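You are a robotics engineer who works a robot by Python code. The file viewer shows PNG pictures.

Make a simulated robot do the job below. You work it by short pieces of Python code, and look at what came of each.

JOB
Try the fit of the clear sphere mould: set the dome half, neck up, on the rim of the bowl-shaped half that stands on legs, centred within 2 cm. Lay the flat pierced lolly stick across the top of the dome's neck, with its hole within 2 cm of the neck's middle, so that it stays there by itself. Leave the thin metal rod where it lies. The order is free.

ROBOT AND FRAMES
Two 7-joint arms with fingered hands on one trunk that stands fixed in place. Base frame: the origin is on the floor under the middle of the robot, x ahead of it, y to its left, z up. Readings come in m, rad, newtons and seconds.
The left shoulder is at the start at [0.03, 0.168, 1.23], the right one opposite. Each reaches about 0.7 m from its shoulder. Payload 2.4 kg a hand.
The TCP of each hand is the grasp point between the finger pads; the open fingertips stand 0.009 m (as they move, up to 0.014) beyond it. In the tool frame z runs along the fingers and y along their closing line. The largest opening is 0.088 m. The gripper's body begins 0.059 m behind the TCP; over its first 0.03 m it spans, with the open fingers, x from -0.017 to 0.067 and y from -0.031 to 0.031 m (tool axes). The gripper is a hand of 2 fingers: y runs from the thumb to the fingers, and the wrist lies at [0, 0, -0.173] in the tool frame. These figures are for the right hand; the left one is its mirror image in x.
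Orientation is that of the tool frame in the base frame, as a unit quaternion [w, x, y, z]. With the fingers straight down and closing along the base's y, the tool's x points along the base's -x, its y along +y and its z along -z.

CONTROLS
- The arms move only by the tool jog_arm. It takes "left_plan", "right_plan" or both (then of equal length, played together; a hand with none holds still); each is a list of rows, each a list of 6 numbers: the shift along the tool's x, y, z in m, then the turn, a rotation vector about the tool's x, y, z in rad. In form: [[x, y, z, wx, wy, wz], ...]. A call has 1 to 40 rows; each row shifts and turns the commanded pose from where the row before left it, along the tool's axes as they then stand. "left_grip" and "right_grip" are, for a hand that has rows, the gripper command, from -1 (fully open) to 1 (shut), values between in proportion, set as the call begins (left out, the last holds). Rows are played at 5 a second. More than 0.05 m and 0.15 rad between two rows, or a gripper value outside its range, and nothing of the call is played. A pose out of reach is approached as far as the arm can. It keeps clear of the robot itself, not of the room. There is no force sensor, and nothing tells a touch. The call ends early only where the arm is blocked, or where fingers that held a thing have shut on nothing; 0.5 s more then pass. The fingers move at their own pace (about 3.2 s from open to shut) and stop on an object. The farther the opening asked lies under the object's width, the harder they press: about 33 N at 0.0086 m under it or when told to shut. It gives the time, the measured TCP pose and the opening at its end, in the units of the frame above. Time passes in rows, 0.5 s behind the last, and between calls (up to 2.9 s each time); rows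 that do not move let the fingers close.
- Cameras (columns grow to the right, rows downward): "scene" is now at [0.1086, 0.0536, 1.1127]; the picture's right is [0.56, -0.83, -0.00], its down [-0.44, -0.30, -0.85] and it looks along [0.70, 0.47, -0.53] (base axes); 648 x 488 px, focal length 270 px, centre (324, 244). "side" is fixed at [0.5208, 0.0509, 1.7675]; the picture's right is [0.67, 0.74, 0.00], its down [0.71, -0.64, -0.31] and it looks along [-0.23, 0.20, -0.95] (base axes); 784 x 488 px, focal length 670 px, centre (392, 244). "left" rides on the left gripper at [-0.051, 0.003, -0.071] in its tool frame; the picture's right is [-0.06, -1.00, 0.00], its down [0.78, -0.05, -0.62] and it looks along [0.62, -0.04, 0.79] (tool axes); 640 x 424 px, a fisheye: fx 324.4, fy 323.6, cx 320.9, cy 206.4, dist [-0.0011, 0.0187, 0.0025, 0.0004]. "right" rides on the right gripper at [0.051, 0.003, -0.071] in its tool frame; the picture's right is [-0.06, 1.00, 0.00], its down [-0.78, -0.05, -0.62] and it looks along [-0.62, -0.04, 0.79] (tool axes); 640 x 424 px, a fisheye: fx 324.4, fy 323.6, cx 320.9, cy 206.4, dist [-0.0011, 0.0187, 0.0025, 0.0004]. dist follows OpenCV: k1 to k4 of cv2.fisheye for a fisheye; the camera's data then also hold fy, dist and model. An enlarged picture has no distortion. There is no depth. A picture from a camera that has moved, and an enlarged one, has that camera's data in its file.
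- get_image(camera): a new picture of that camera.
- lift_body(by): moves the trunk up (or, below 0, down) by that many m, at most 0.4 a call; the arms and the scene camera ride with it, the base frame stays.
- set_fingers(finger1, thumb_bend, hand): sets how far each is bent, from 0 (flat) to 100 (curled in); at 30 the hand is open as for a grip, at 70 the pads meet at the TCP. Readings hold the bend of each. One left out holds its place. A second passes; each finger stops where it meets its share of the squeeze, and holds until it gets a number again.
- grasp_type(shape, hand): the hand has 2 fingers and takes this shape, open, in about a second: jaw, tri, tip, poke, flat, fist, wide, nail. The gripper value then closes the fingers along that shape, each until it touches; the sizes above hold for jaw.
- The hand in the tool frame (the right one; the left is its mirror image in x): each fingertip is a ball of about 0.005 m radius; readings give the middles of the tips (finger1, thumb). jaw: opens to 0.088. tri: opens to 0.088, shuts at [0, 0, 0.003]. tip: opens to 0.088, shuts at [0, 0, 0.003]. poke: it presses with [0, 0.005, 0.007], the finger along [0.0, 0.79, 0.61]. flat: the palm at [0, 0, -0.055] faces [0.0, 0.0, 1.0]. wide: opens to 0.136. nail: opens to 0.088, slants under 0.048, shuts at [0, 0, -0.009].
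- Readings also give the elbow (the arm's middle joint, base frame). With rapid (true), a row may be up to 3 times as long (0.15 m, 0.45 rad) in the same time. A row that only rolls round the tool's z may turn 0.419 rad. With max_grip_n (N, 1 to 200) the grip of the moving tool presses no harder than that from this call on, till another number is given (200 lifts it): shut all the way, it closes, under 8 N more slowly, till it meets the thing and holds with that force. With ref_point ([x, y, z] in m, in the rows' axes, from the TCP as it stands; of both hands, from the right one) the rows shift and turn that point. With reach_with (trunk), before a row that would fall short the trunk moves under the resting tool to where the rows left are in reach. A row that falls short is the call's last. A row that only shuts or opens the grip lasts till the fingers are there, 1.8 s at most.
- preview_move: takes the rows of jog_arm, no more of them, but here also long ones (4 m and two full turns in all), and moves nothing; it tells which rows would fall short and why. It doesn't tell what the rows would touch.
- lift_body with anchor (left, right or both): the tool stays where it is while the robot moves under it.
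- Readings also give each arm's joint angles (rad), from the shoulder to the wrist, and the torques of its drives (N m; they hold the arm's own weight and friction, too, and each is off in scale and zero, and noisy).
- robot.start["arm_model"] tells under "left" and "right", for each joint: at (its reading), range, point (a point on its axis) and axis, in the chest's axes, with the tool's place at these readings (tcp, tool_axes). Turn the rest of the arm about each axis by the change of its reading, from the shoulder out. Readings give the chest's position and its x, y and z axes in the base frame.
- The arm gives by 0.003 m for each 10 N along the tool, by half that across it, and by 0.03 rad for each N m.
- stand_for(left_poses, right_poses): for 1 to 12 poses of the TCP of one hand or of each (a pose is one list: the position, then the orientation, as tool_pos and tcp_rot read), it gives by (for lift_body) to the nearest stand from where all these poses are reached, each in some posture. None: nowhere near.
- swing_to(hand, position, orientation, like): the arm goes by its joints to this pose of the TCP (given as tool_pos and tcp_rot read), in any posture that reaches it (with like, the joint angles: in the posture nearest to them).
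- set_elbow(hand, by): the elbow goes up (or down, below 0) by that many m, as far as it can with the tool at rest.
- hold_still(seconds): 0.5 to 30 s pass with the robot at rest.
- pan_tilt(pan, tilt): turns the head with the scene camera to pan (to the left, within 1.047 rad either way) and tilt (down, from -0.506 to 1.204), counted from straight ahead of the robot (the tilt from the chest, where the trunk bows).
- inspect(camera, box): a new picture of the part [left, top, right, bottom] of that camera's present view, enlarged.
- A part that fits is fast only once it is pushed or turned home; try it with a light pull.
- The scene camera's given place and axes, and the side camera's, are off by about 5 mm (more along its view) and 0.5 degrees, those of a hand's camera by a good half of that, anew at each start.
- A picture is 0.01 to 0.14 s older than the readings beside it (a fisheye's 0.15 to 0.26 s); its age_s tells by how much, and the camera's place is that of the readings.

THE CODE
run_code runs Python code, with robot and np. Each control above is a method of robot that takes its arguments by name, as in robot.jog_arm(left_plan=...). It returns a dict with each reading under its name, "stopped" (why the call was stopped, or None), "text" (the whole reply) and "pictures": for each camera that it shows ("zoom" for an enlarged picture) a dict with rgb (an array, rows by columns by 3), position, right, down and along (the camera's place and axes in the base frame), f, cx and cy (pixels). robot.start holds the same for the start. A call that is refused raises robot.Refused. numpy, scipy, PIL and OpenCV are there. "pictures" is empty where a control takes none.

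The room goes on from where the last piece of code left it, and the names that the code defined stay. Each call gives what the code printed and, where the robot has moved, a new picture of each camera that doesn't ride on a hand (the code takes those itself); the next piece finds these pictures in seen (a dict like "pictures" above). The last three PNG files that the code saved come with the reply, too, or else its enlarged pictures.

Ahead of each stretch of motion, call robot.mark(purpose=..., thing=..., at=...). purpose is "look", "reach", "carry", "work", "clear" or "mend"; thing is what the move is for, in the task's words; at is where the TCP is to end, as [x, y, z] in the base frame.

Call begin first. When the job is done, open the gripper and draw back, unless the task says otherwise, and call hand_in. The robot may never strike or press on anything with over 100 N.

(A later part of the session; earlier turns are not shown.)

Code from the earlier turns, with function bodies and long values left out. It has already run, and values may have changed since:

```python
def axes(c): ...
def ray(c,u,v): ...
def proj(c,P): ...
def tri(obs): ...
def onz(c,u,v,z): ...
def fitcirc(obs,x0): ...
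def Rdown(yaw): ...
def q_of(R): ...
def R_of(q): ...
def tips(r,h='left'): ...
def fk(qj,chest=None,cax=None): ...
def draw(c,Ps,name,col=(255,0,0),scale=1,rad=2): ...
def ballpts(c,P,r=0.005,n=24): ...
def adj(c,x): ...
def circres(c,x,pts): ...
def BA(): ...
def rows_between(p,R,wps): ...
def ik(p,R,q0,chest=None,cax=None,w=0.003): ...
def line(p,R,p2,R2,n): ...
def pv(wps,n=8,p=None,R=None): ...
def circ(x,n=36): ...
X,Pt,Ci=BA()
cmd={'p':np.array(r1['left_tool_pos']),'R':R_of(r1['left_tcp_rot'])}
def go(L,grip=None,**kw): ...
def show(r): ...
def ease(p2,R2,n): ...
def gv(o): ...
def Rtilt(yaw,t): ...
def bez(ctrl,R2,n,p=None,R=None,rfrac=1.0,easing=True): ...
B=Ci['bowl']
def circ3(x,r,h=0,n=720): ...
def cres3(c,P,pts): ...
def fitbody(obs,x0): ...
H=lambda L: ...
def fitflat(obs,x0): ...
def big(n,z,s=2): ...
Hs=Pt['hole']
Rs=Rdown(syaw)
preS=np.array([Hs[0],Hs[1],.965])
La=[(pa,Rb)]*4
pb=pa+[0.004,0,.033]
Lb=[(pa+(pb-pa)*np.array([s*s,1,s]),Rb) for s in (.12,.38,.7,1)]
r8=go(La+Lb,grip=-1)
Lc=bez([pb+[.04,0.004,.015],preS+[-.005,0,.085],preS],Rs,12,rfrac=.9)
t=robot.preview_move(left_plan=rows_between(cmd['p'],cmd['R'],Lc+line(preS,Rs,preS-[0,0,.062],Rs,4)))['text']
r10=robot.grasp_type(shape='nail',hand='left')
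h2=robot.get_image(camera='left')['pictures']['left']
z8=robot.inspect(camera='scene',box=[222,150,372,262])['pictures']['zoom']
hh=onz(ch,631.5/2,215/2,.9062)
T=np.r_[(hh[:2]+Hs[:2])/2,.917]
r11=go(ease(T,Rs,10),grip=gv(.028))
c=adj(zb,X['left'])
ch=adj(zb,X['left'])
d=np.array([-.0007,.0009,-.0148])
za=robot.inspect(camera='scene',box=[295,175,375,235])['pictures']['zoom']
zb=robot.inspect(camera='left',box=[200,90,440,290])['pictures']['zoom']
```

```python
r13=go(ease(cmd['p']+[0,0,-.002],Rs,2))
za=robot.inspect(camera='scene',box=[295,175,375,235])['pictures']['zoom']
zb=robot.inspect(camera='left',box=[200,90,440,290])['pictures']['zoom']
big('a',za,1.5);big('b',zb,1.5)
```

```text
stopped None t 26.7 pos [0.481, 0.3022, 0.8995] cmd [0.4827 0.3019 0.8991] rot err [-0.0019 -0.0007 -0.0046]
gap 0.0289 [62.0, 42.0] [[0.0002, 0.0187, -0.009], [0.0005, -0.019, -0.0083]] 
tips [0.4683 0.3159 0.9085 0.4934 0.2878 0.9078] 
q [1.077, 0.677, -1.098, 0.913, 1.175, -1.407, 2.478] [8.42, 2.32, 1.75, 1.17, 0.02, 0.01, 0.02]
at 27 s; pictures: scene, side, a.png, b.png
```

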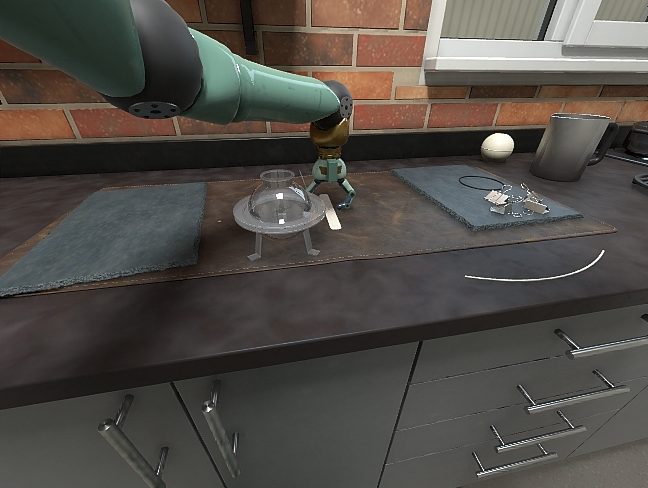

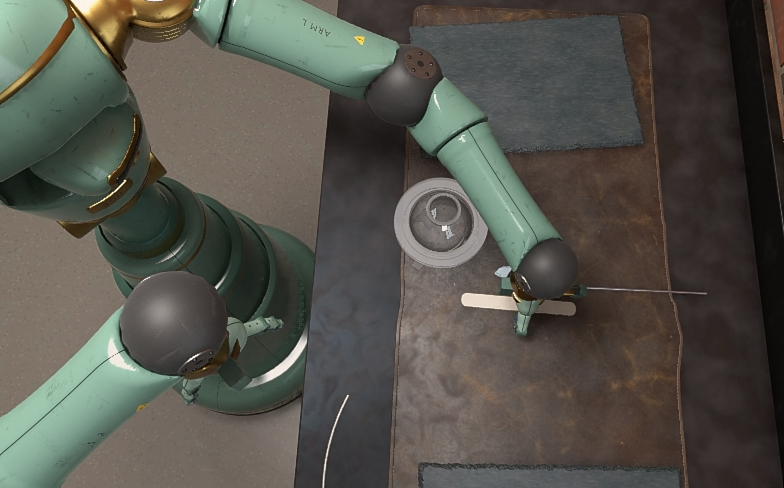

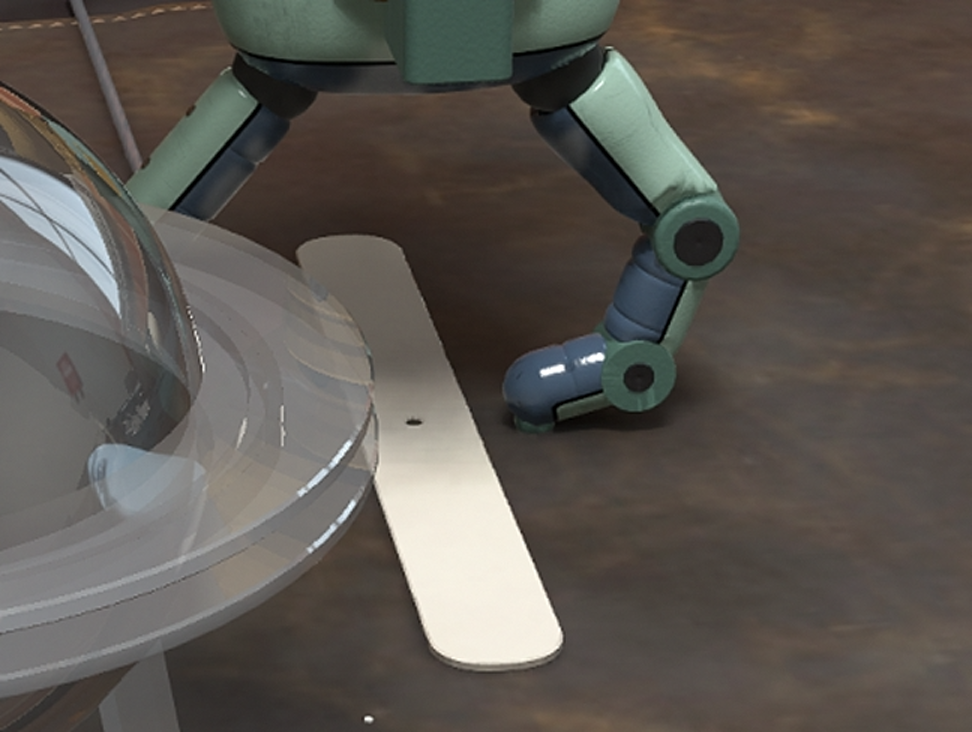

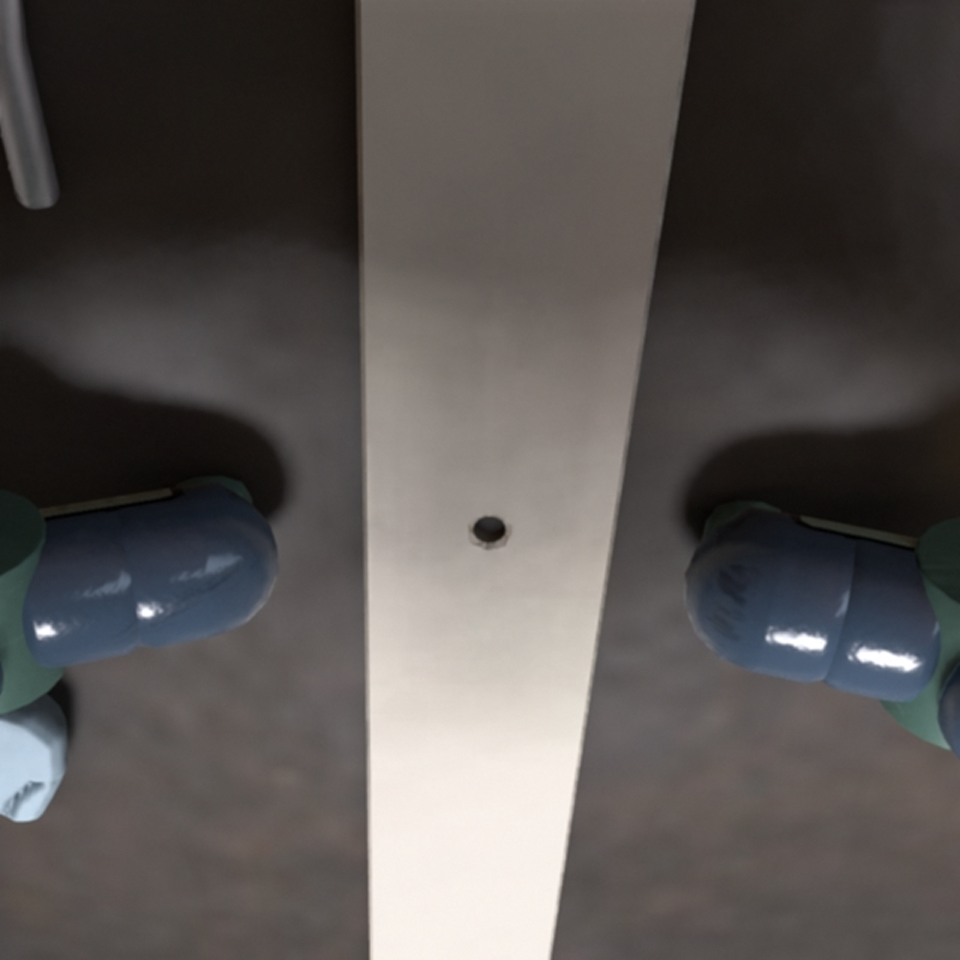

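```python
r14=go([(cmd['p']+[0,0,-.0012],Rs)])
if r14['left_joint torques'][0]<7.7:
    r15=go([(cmd['p'],Rs)]*2,grip=1,max_grip_n=5)
za=robot.inspect(camera='scene',box=[295,175,375,235])['pictures']['zoom']
zb=robot.inspect(camera='left',box=[200,90,440,290])['pictures']['zoom']
big('a',za,1.5);big('b',zb,1.5)
```

```text
stopped None t 27.1 pos [0.481, 0.3022, 0.8991] cmd [0.4827 0.3019 0.8979] rot err [-0.0019 -0.0007 -0.0046]
gap 0.0292 [62.0, 42.0] [[0.0002, 0.0187, -0.009], [0.0005, -0.019, -0.0083]] 
tips [0.4683 0.3159 0.9081 0.4934 0.2878 0.9074] 
q [1.077, 0.675, -1.098, 0.909, 1.175, -1.405, 2.477] [7.2, 1.7, 1.6, 0.83, -0.04, 0.17, -0.02]
stopped None t 28.5 pos [0.4817, 0.303, 0.8991] cmd [0.4827 0.3019 0.8979] rot err [-0.0019 -0.0007 -0.0046]
gap 0.014 [71.0, 94.0] [[0.0008, 0.011, -0.0091], [-0.0009, -0.0138, -0.0087]] 
tips [0.4737 0.3106 0.9082 0.4916 0.2934 0.9078] 
q [1.077, 0.674, -1.098, 0.908, 1.175, -1.405, 2.477] [7.49, 2.03, 1.44, 0.71, 0.04, 0.02, -0.03]
at 29 s; pictures: scene, side, a.png, b.png
```

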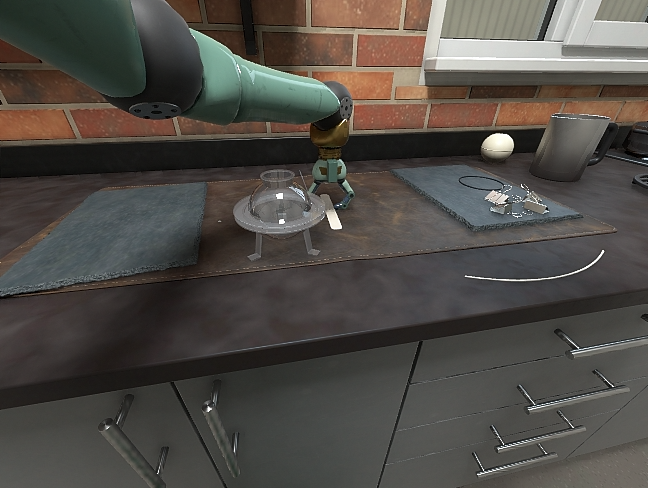

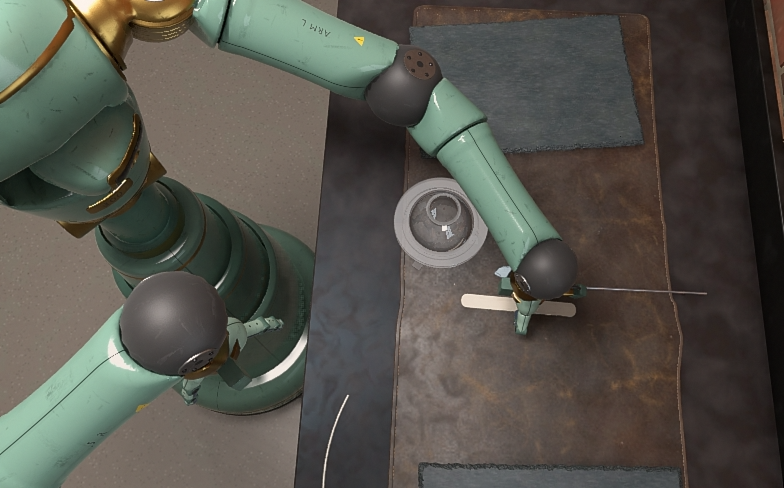

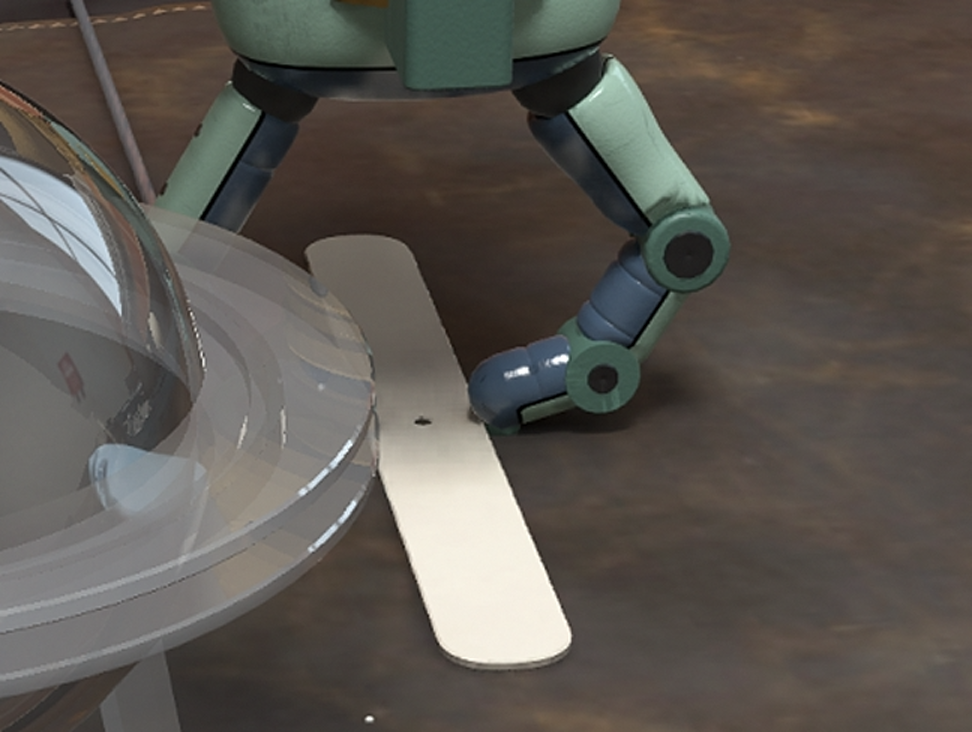

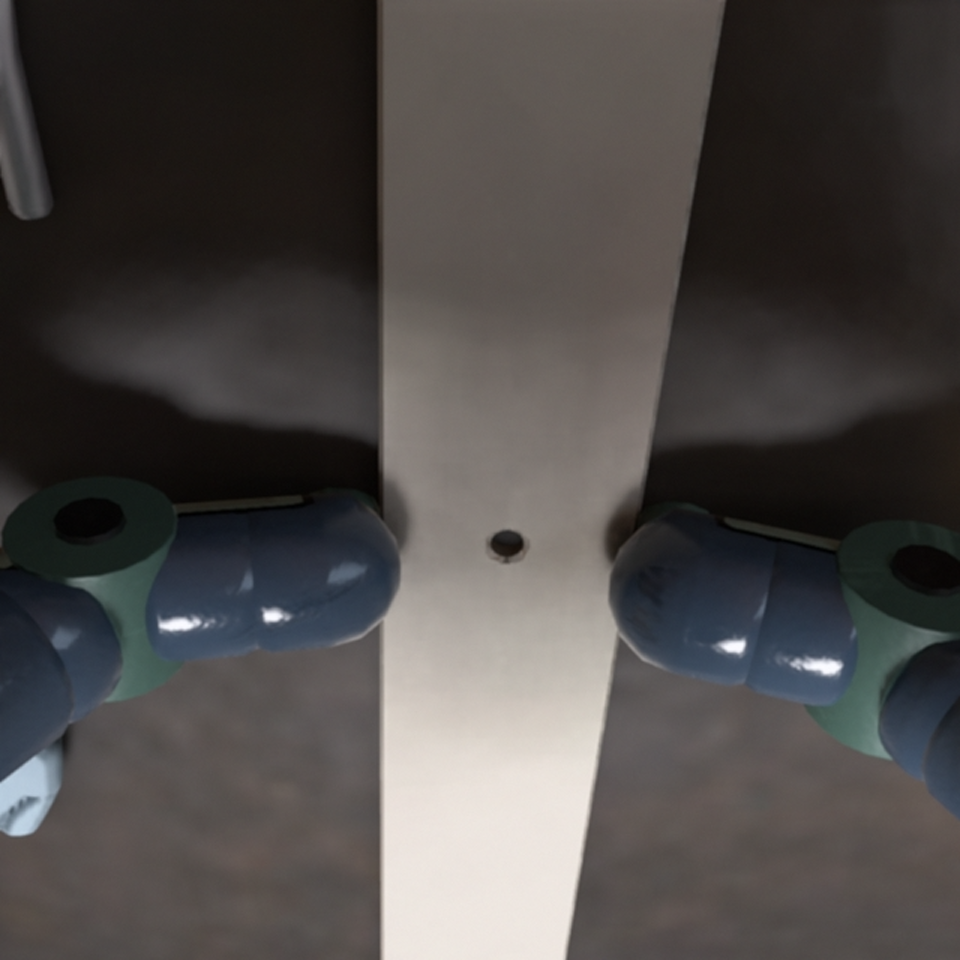

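```python
robot.mark(purpose='carry',thing='flat pierced lolly stick',at=[float(B[0]),float(B[1]),1.004])
r16=go([(cmd['p']+[0,0,z],Rs) for z in (.004,.012,.020,.028,.036)])
za=robot.inspect(camera='scene',box=[290,160,380,228])['pictures']['zoom']
zb=robot.inspect(camera='left',box=[200,90,440,290])['pictures']['zoom']
big('a',za,1.5);big('b',zb,1.5)
```

```text
stopped None t 29.9 pos [0.4815, 0.3027, 0.936] cmd [0.4827 0.3019 0.9339] rot err [-0.0019 -0.0007 -0.0046]
gap 0.0121 [72.0, 48.0] [[-0.0002, 0.0101, -0.0074], [-0.0009, -0.0138, -0.0087]] 
tips [0.4749 0.3103 0.9434 0.4914 0.2931 0.9447] 
q [1.134, 0.735, -1.121, 1.018, 1.215, -1.48, 2.529] [8.21, 2.54, 2.05, 1.02, 0.04, 0.06, -0.01]
at 30 s; pictures: scene, side, a.png, b.png
```

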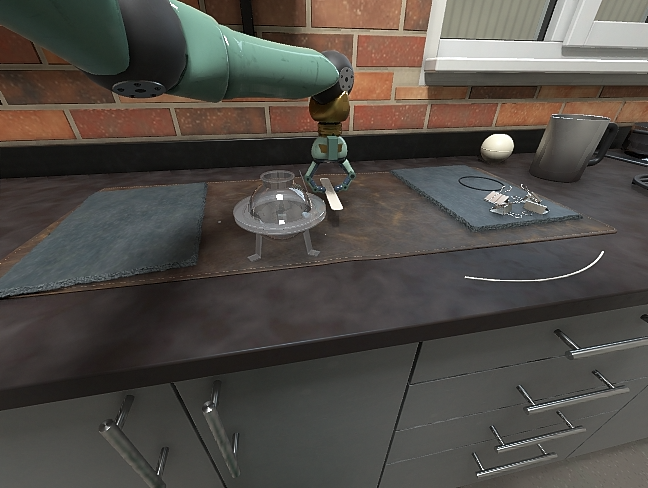

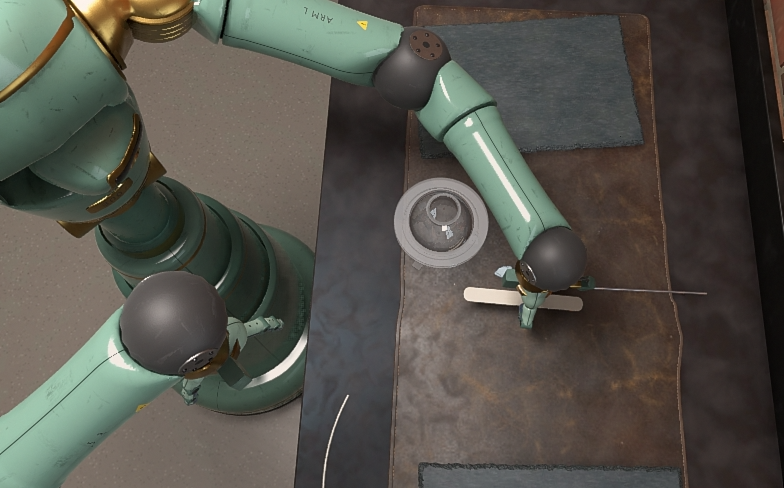

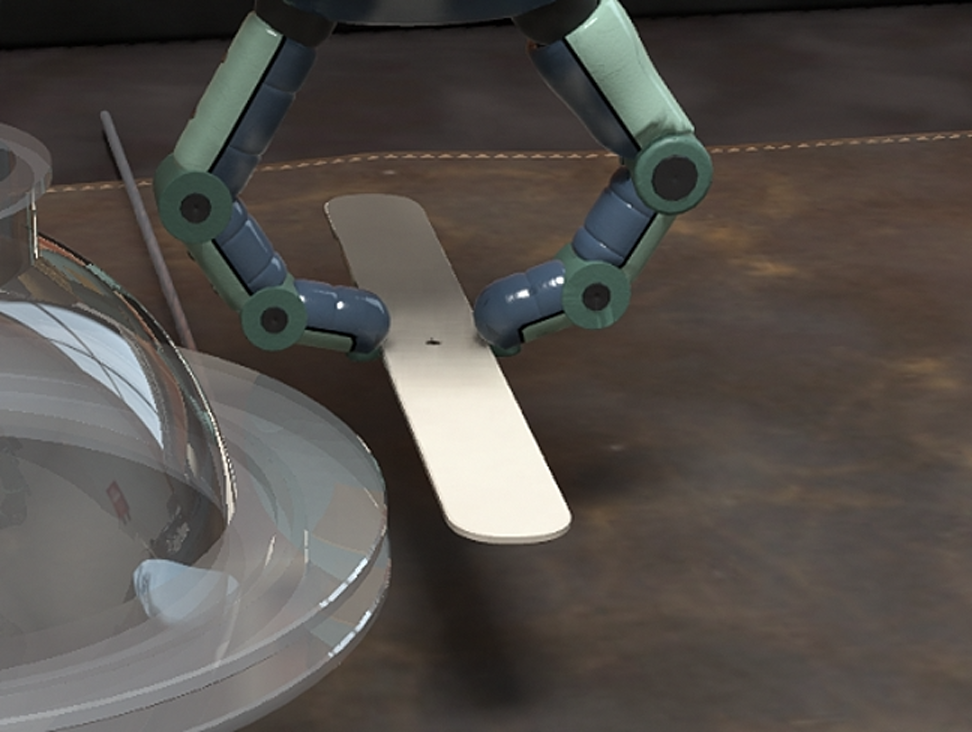

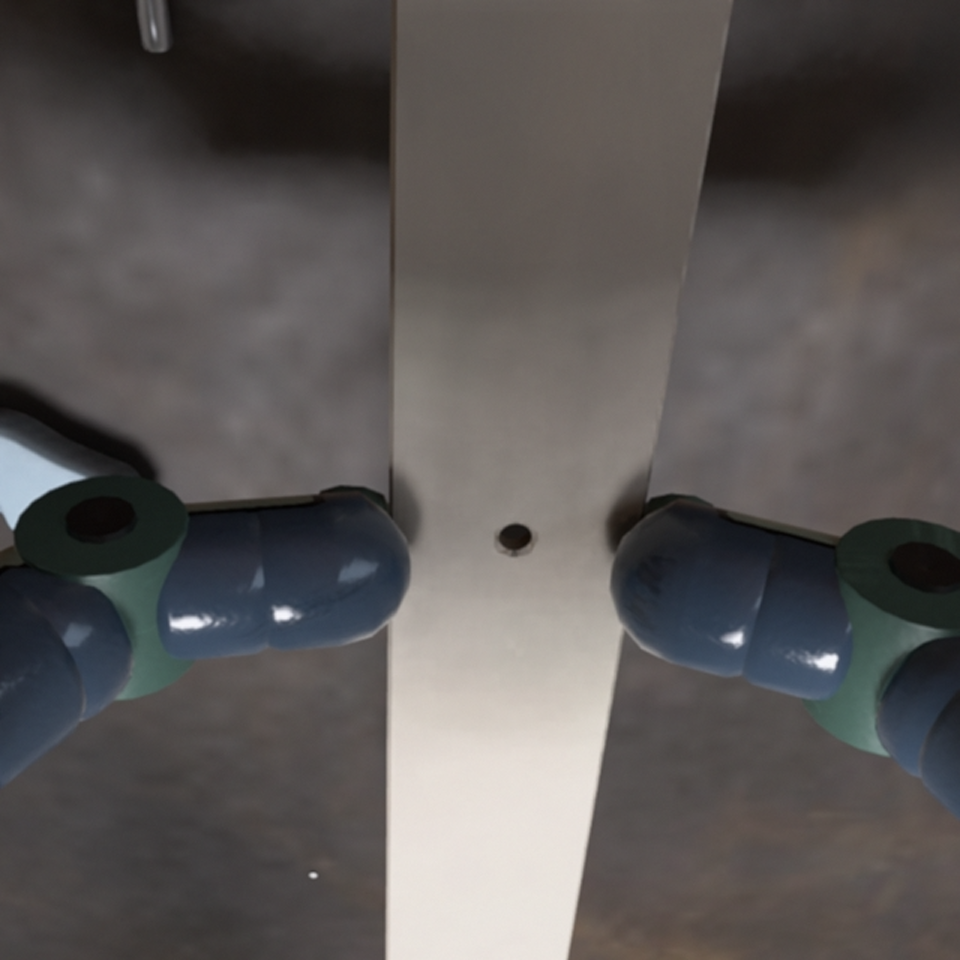

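```python
cmd['p']=np.array(r16['left_tool_pos'])
Rp=Rdown(28)
Pn=np.array([.3430,.2877,1.015])-Rp.apply([0,-.0018,0])
L3=bez([cmd['p']+[0,0,.085],cmd['p']+[-.02,0,.11],Pn+[0.015,0,.03],Pn],Rp,16)
def clear_mould(P):
    r=np.hypot(P[0]-.343,P[1]-.2875);z=P[2]
    return min(np.hypot(max(r-.06,0),max(abs(z-.963)-.005,0)),np.hypot(r,z-.963)-.042,np.hypot(max(r-.021,0),max(abs(z-1.0)-.009,0)))
cl=[min(clear_mould(p+R.apply([x,y,-.005])) for x in np.linspace(-.075,.075,16) for y in (-.011,.008)) for p,R in L3]
print(np.round(cl,3))
t=robot.preview_move(left_plan=rows_between(cmd['p'],cmd['R'],L3+[(Pn-[0,0,.013],Rp),(Pn+[0,0,.07],Rp)]))['text'];print(t)
assert t.startswith('every row') and min(cl[:-3])>.018
r17=go(L3)
za=robot.inspect(camera='scene',box=[222,135,338,222])['pictures']['zoom']
zb=robot.inspect(camera='left',box=[160,40,480,330])['pictures']['zoom']
zc=robot.inspect(camera='side',box=[365,160,525,270])['pictures']['zoom']
big('a',za,2);big('b',zb,1.5);big('c',zc,1.5)
```

```text
[0.027 0.024 0.021 0.02  0.026 0.039 0.038 0.031 0.031 0.032 0.031 0.027
 0.023 0.017 0.013 0.011]
every row is in reach
left fingertips at the last pose, as now bent (base frame): [[0.337, 0.297, 1.092], [0.349, 0.276, 1.093]]
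stopped None t 33.9 pos [0.341, 0.289, 1.013] cmd [0.3422 0.2893 1.015 ] rot err [-0.0005  0.0019 -0.0041]
gap 0.012 [71.0, 48.0] [[-0.0002, 0.0101, -0.0074], [-0.0009, -0.0138, -0.0087]] 
tips [0.3365 0.298  1.0204 0.3482 0.2772 1.0217] 
q [1.025, 1.267, -1.038, 1.972, 1.403, -1.604, 2.714] [5.38, 3.19, 2.73, 0.32, -0.02, -0.03, 0.02]
at 34 s; pictures: scene, side, a.png, b.png, c.png
```

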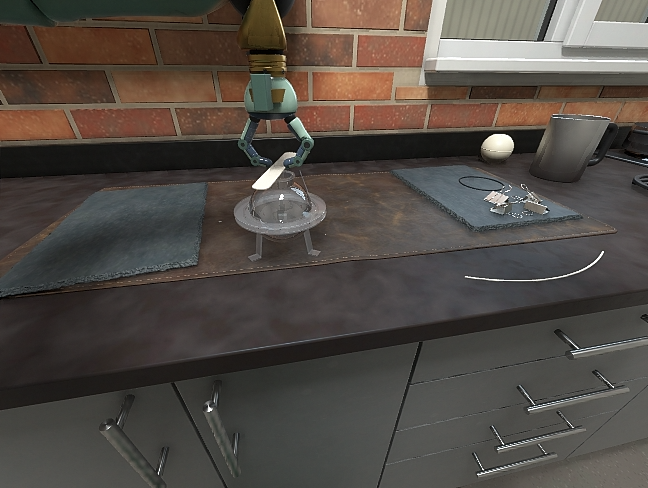

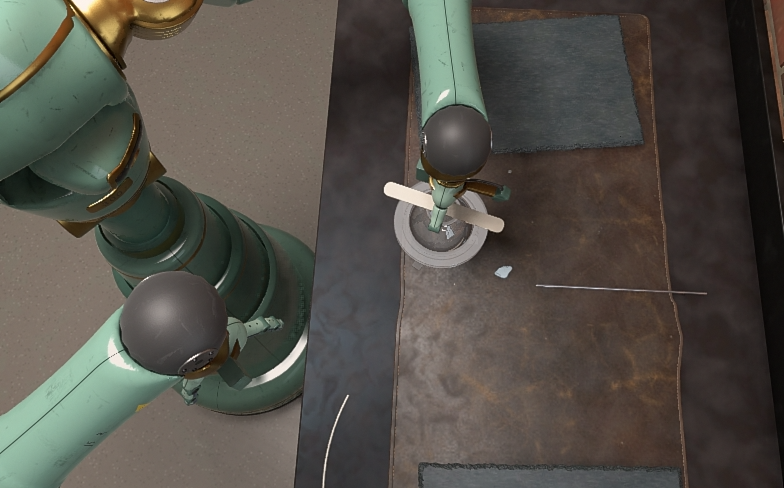

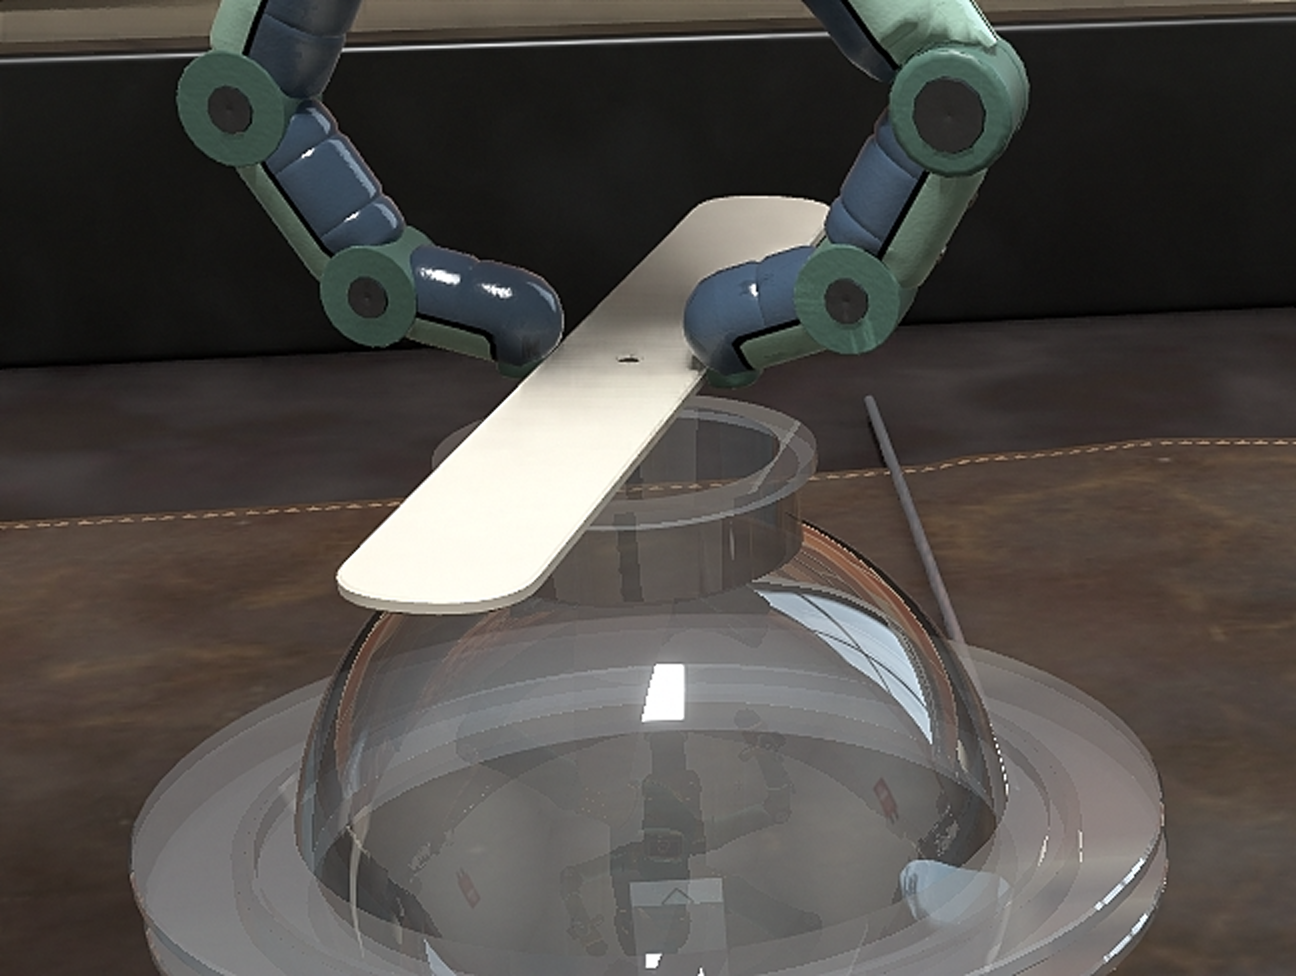

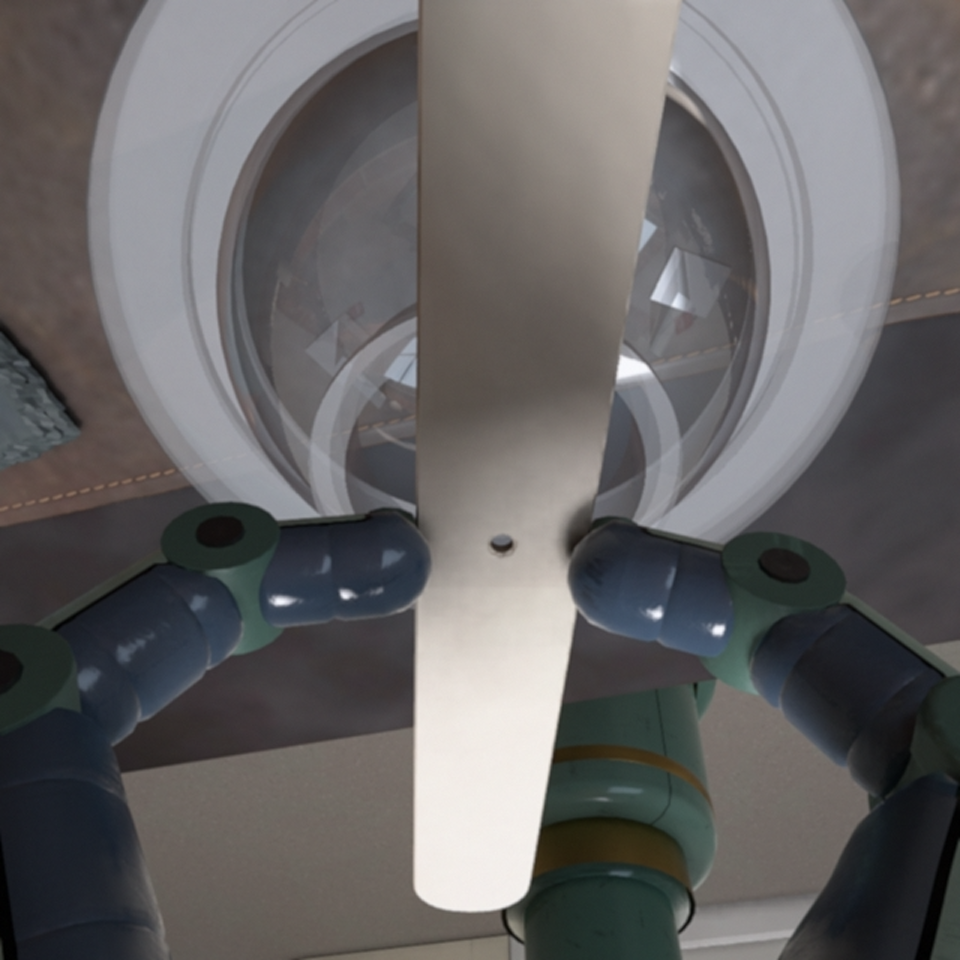

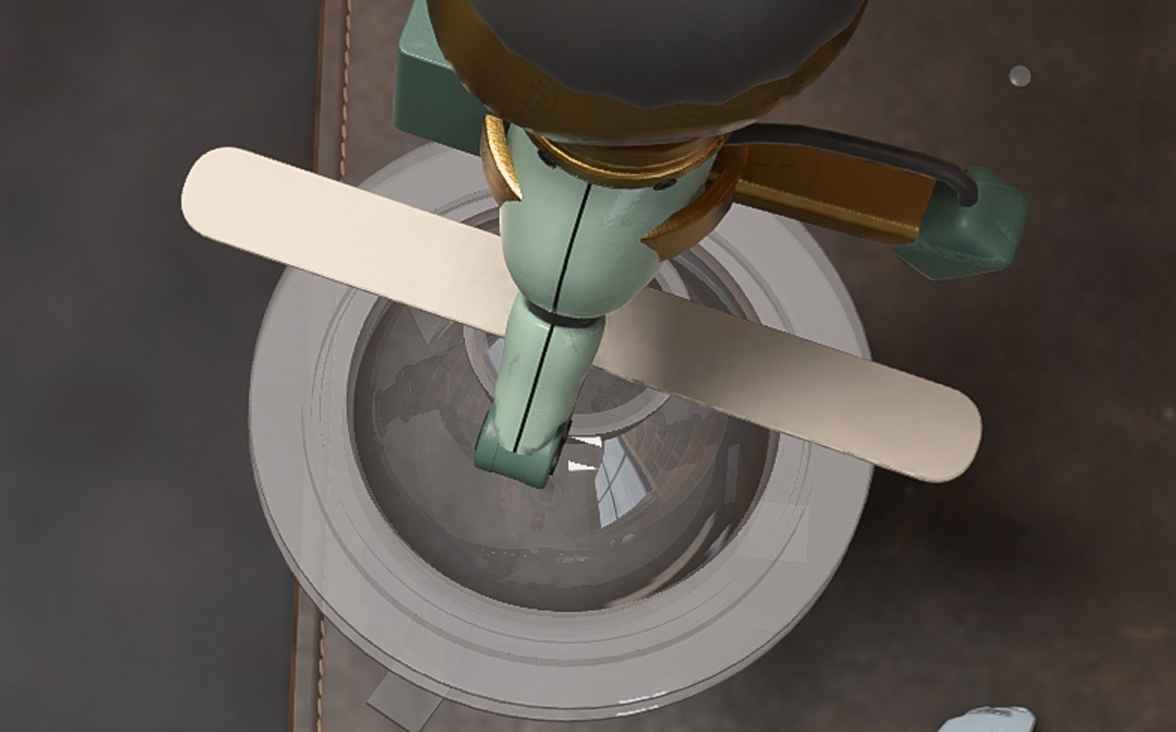

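```python
cs=adj(za,X['scene']);ch=adj(zb,X['left']);cd=adj(zc,X['side'])
H15=lambda L:[(a/1.5,b/1.5) for a,b in L]
hole,e=tri([(cs,628/2,358/2),(ch,502/1.5,546/1.5)]);print('hole',hole,e)
e1,e=tri([(cs,412/2,602/2),(cd,184/1.5,186/1.5),(ch,469/1.5,911/1.5)]);print(e1,e)
e2,e=tri([(cs,777/2,197/2),(cd,979/1.5,443/1.5)]);print(e2,e,(e1+e2)/2)
lip,e=fitflat([(cs,.021,0,H([(432,468),(817,452),(720,398),(640,518)])),(ch,.021,0,H15([(309,475),(682,465),(400,321),(640,362)])),(cd,.021,0,H15([(463,335),(600,434),(660,401)]))],[.343,.288,1.009]);print('lip',lip,e)
print(lip-hole)
```

```text
hole [0.3436 0.2876 1.0196] [0.0007, 0.0007]
[0.2771 0.2517 1.0191] [0.0007, 0.0009, 0.0012]
[0.409  0.3218 1.0194] [0.0006, 0.0006] [0.3431 0.2867 1.0193]
lip [0.3428 0.2883 1.0089] [-0.0005  0.0007  0.0005  0.0003  0.     -0.0003  0.001   0.      0.0003
 -0.0001 -0.0009]
[-0.0008  0.0007 -0.0106]
at 34 s; pictures: none, as the robot has not moved
```

```python
cmd['p']=np.array(r17['left_tool_pos'])
d=np.array([-.0006,.0009,-.0088])
r18=go(ease(cmd['p']+d,Rp,5))
za=robot.inspect(camera='scene',box=[240,145,320,205])['pictures']['zoom']
zb=robot.inspect(camera='left',box=[200,90,440,290])['pictures']['zoom']
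big('a',za,2);big('b',zb,1.5)
```

```text
stopped None t 35.1 pos [0.3401, 0.2905, 1.0052] cmd [0.3404 0.2899 1.0042] rot err [ 0.      0.     -0.0021]
gap 0.012 [71.0, 48.0] [[-0.0002, 0.0101, -0.0074], [-0.0009, -0.0138, -0.0087]] 
tips [0.3356 0.2995 1.0126 0.3473 0.2787 1.0139] 
q [1.005, 1.269, -1.047, 1.969, 1.389, -1.58, 2.71] [4.88, 3.6, 2.69, 0.81, 0.06, -0.02, 0.02]
at 35 s; pictures: scene, side, a.png, b.png
```

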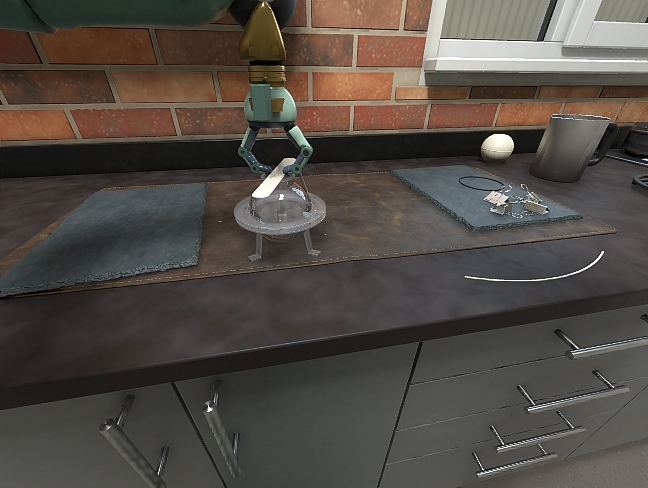

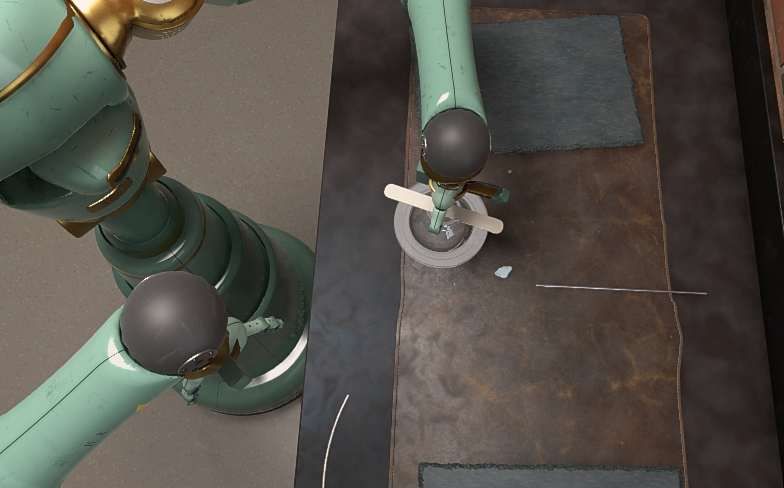

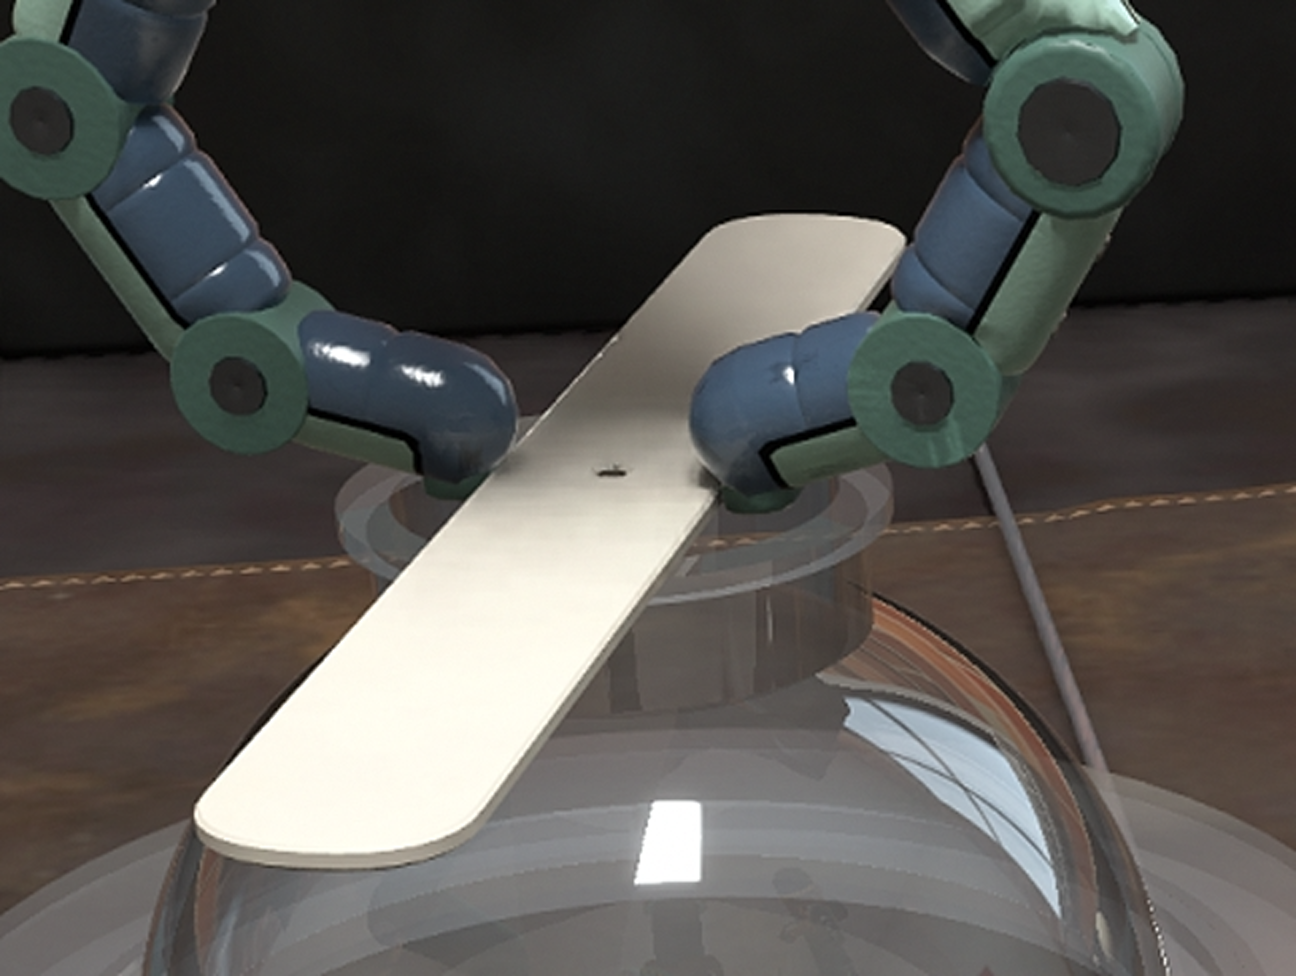

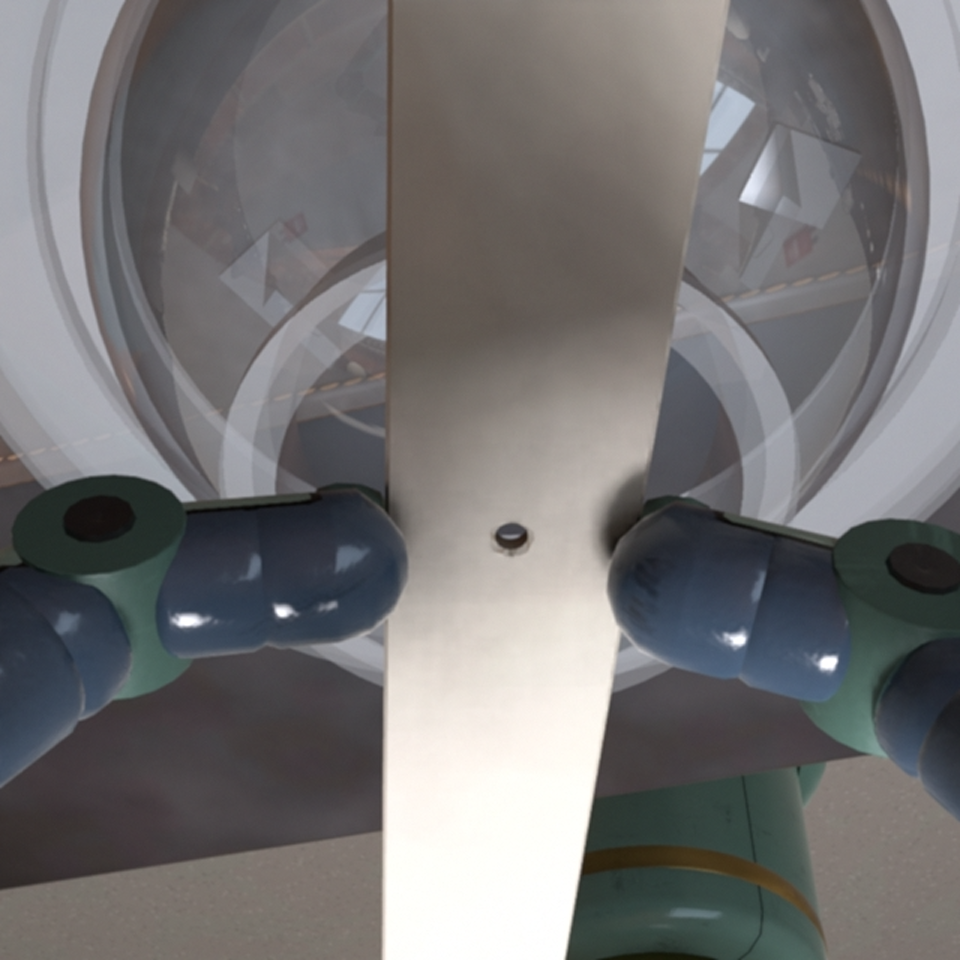

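```python
cs=adj(za,X['scene']);ch=adj(zb,X['left'])
hole,e=tri([(cs,611/2,471/2),(ch,512/1.5,539/1.5)]);print('hole',hole,e)
lip,e=fitflat([(cs,.021,0,H([(335,518),(892,495),(530,417),(680,591),(370,466)])),(ch,.021,0,H15([(218,480),(799,480),(370,268),(700,297),(370,682),(630,687)]))],[.343,.288,1.009]);print('lip',lip,e)
print(lip-hole)
```

```text
hole [0.3428 0.288  1.0109] [0.0002, 0.0002]
lip [0.3432 0.2885 1.0084] [-0.0004  0.0005  0.0006  0.0004  0.0003 -0.0001 -0.0005 -0.0002 -0.0005
 -0.0003 -0.0004]
[ 0.0004  0.0005 -0.0025]
at 35 s; pictures: none, as the robot has not moved
```

```python
cmd['p']=np.array(r18['left_tool_pos'])
endp=np.array([.325,.315,1.09])
robot.mark(purpose='clear',thing='flat pierced lolly stick',at=endp.tolist())
r19=go([(cmd['p']+[0,0,-.0003],Rp)]*2,grip=gv(.023))
za=robot.inspect(camera='scene',box=[240,145,320,205])['pictures']['zoom']
zb=robot.inspect(camera='left',box=[200,90,440,290])['pictures']['zoom']
big('a',za,1.5);big('b',zb,1.5)
```

```text
stopped None t 36.3 pos [0.3402, 0.2903, 1.0053] cmd [0.3401 0.2905 1.0049] rot err [-0.0019 -0.0005 -0.0041]
gap 0.0224 [65.0, 42.0] [[0.0003, 0.0164, -0.0086], [0.0003, -0.0166, -0.0091]] 
tips [0.3323 0.3047 1.0139 0.3477 0.2755 1.0144] 
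q [1.005, 1.269, -1.047, 1.969, 1.389, -1.58, 2.71] [5.04, 3.73, 2.9, 0.54, -0.01, 0.0, 0.03]
at 36 s; pictures: scene, side, a.png, b.png
```

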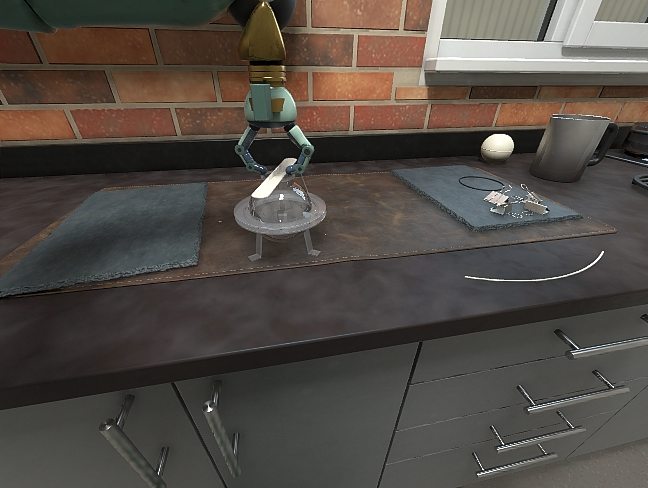

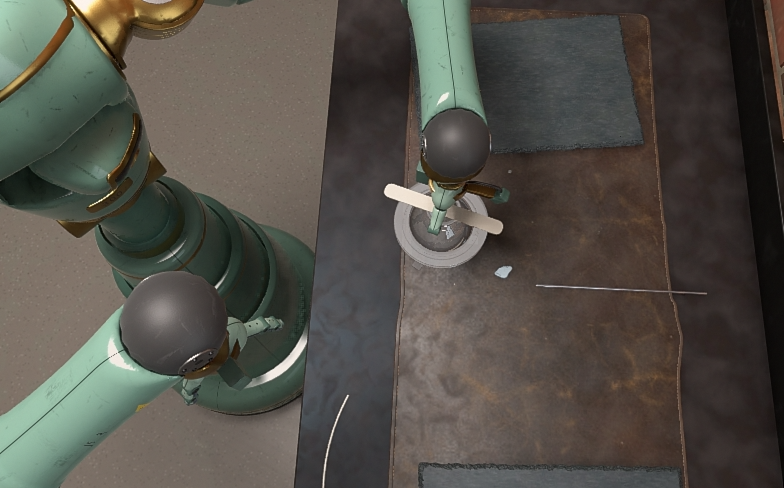

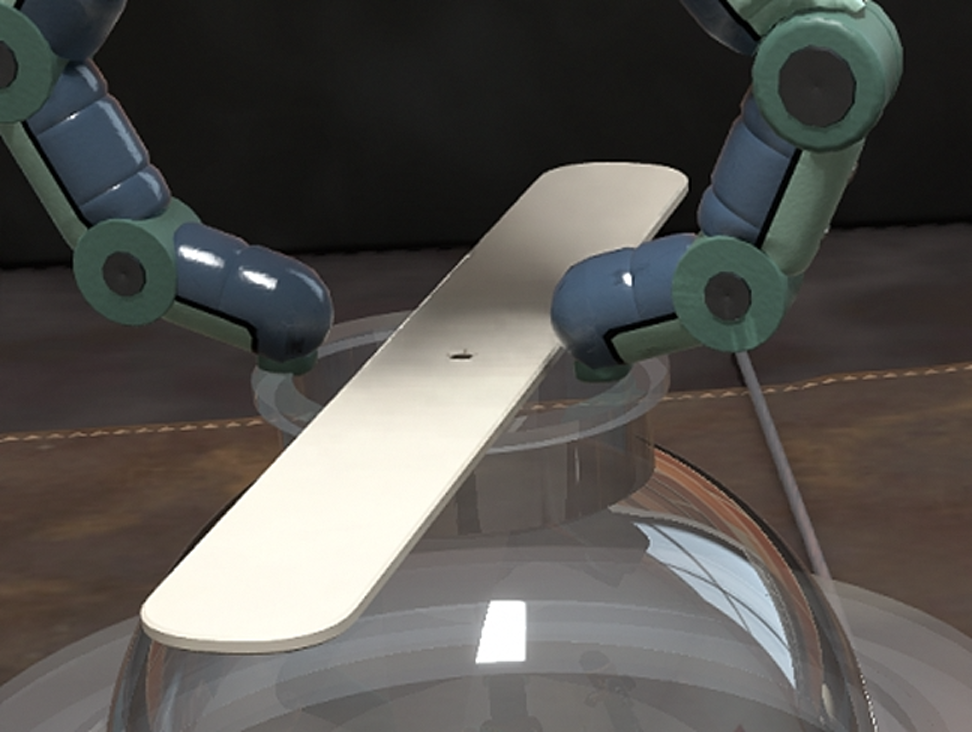

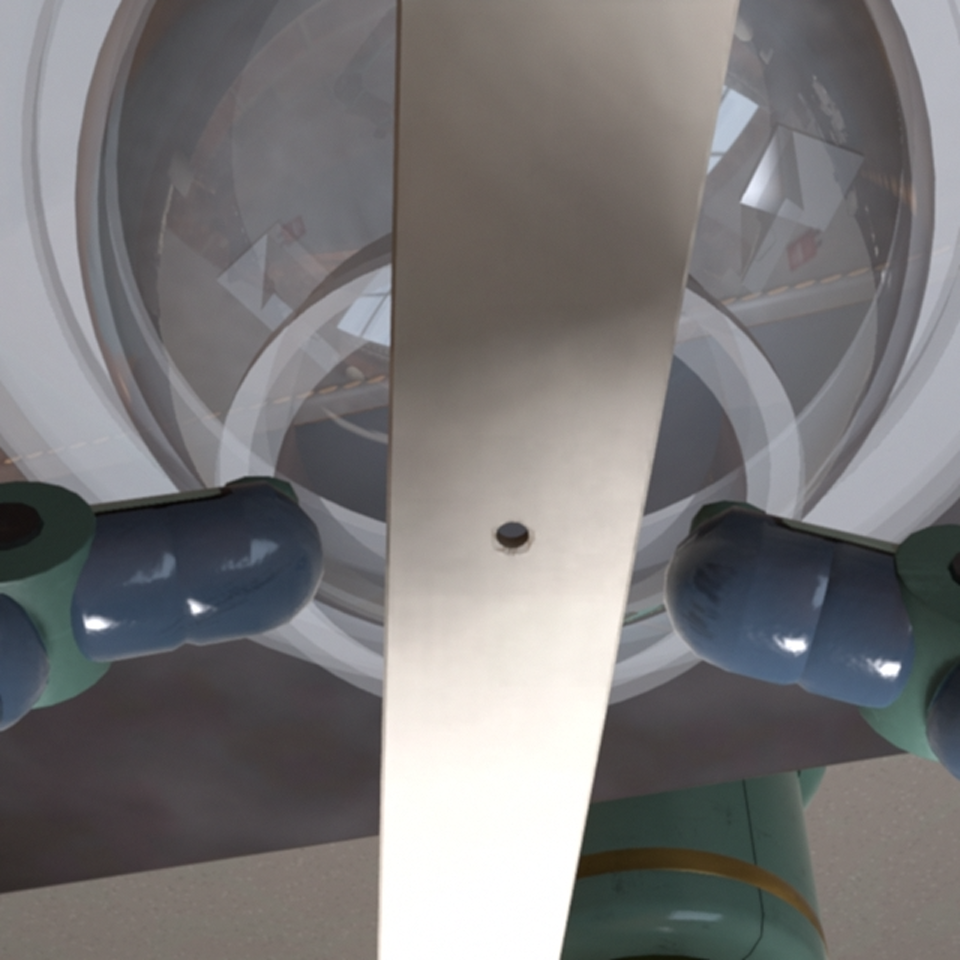

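```python
p=cmd['p'].copy()
Lu=[(p+[0,0,z],Rp) for z in (.005,.015,.03)]
endp=np.array([.315,.345,1.115])
Lv=bez([p+[0,0,.08],endp],Rdown(20),8,p=p+[0,0,.03],R=Rp)
t=robot.preview_move(left_plan=rows_between(cmd['p'],cmd['R'],Lu+Lv))['text'];print(t)
assert t.startswith('every row')
robot.mark(purpose='clear',thing='flat pierced lolly stick',at=endp.tolist())
r20=go(Lu)
r21=go(Lv,grip=-1)
za=robot.inspect(camera='scene',box=[205,145,365,275])['pictures']['zoom']
zc=robot.inspect(camera='side',box=[365,165,525,280])['pictures']['zoom']
ze=robot.inspect(camera='side',box=[380,160,620,450])['pictures']['zoom']
big('a',za,1.5);big('b',zc,1.5);big('c',ze,1)
```

```text
every row is in reach
left fingertips at the last pose, as now bent (base frame): [[0.311, 0.359, 1.123], [0.322, 0.328, 1.124]]
stopped None t 37.3 pos [0.3402, 0.2892, 1.0356] cmd [0.3401 0.2905 1.0349] rot err [ 0.      0.     -0.0021]
gap 0.0224 [65.0, 43.0] [[0.0003, 0.0164, -0.0086], [0.0003, -0.0166, -0.0091]] 
tips [0.3323 0.3036 1.0442 0.3477 0.2744 1.0447] 
q [1.061, 1.276, -1.004, 1.984, 1.443, -1.662, 2.716] [5.29, 3.68, 2.77, 0.45, 0.03, 0.02, 0.03]
stopped None t 39.2 pos [0.3155, 0.3451, 1.1139] cmd [0.315 0.345 1.115] rot err [-0.001   0.0059  0.0006]
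gap 0.0873 [30.0, 26.0] [[-0.0001, 0.0489, 0.0025], [-0.0004, -0.0501, 0.0032]] 
tips [0.2988 0.3911 1.1115 0.333  0.2982 1.1106] 
q [1.18, 1.442, -0.88, 1.951, 1.62, -1.836, 2.417] [3.77, 3.26, 2.7, 0.21, -0.01, 0.03, 0.02]
at 39 s; pictures: scene, side, a.png, b.png, c.png
```

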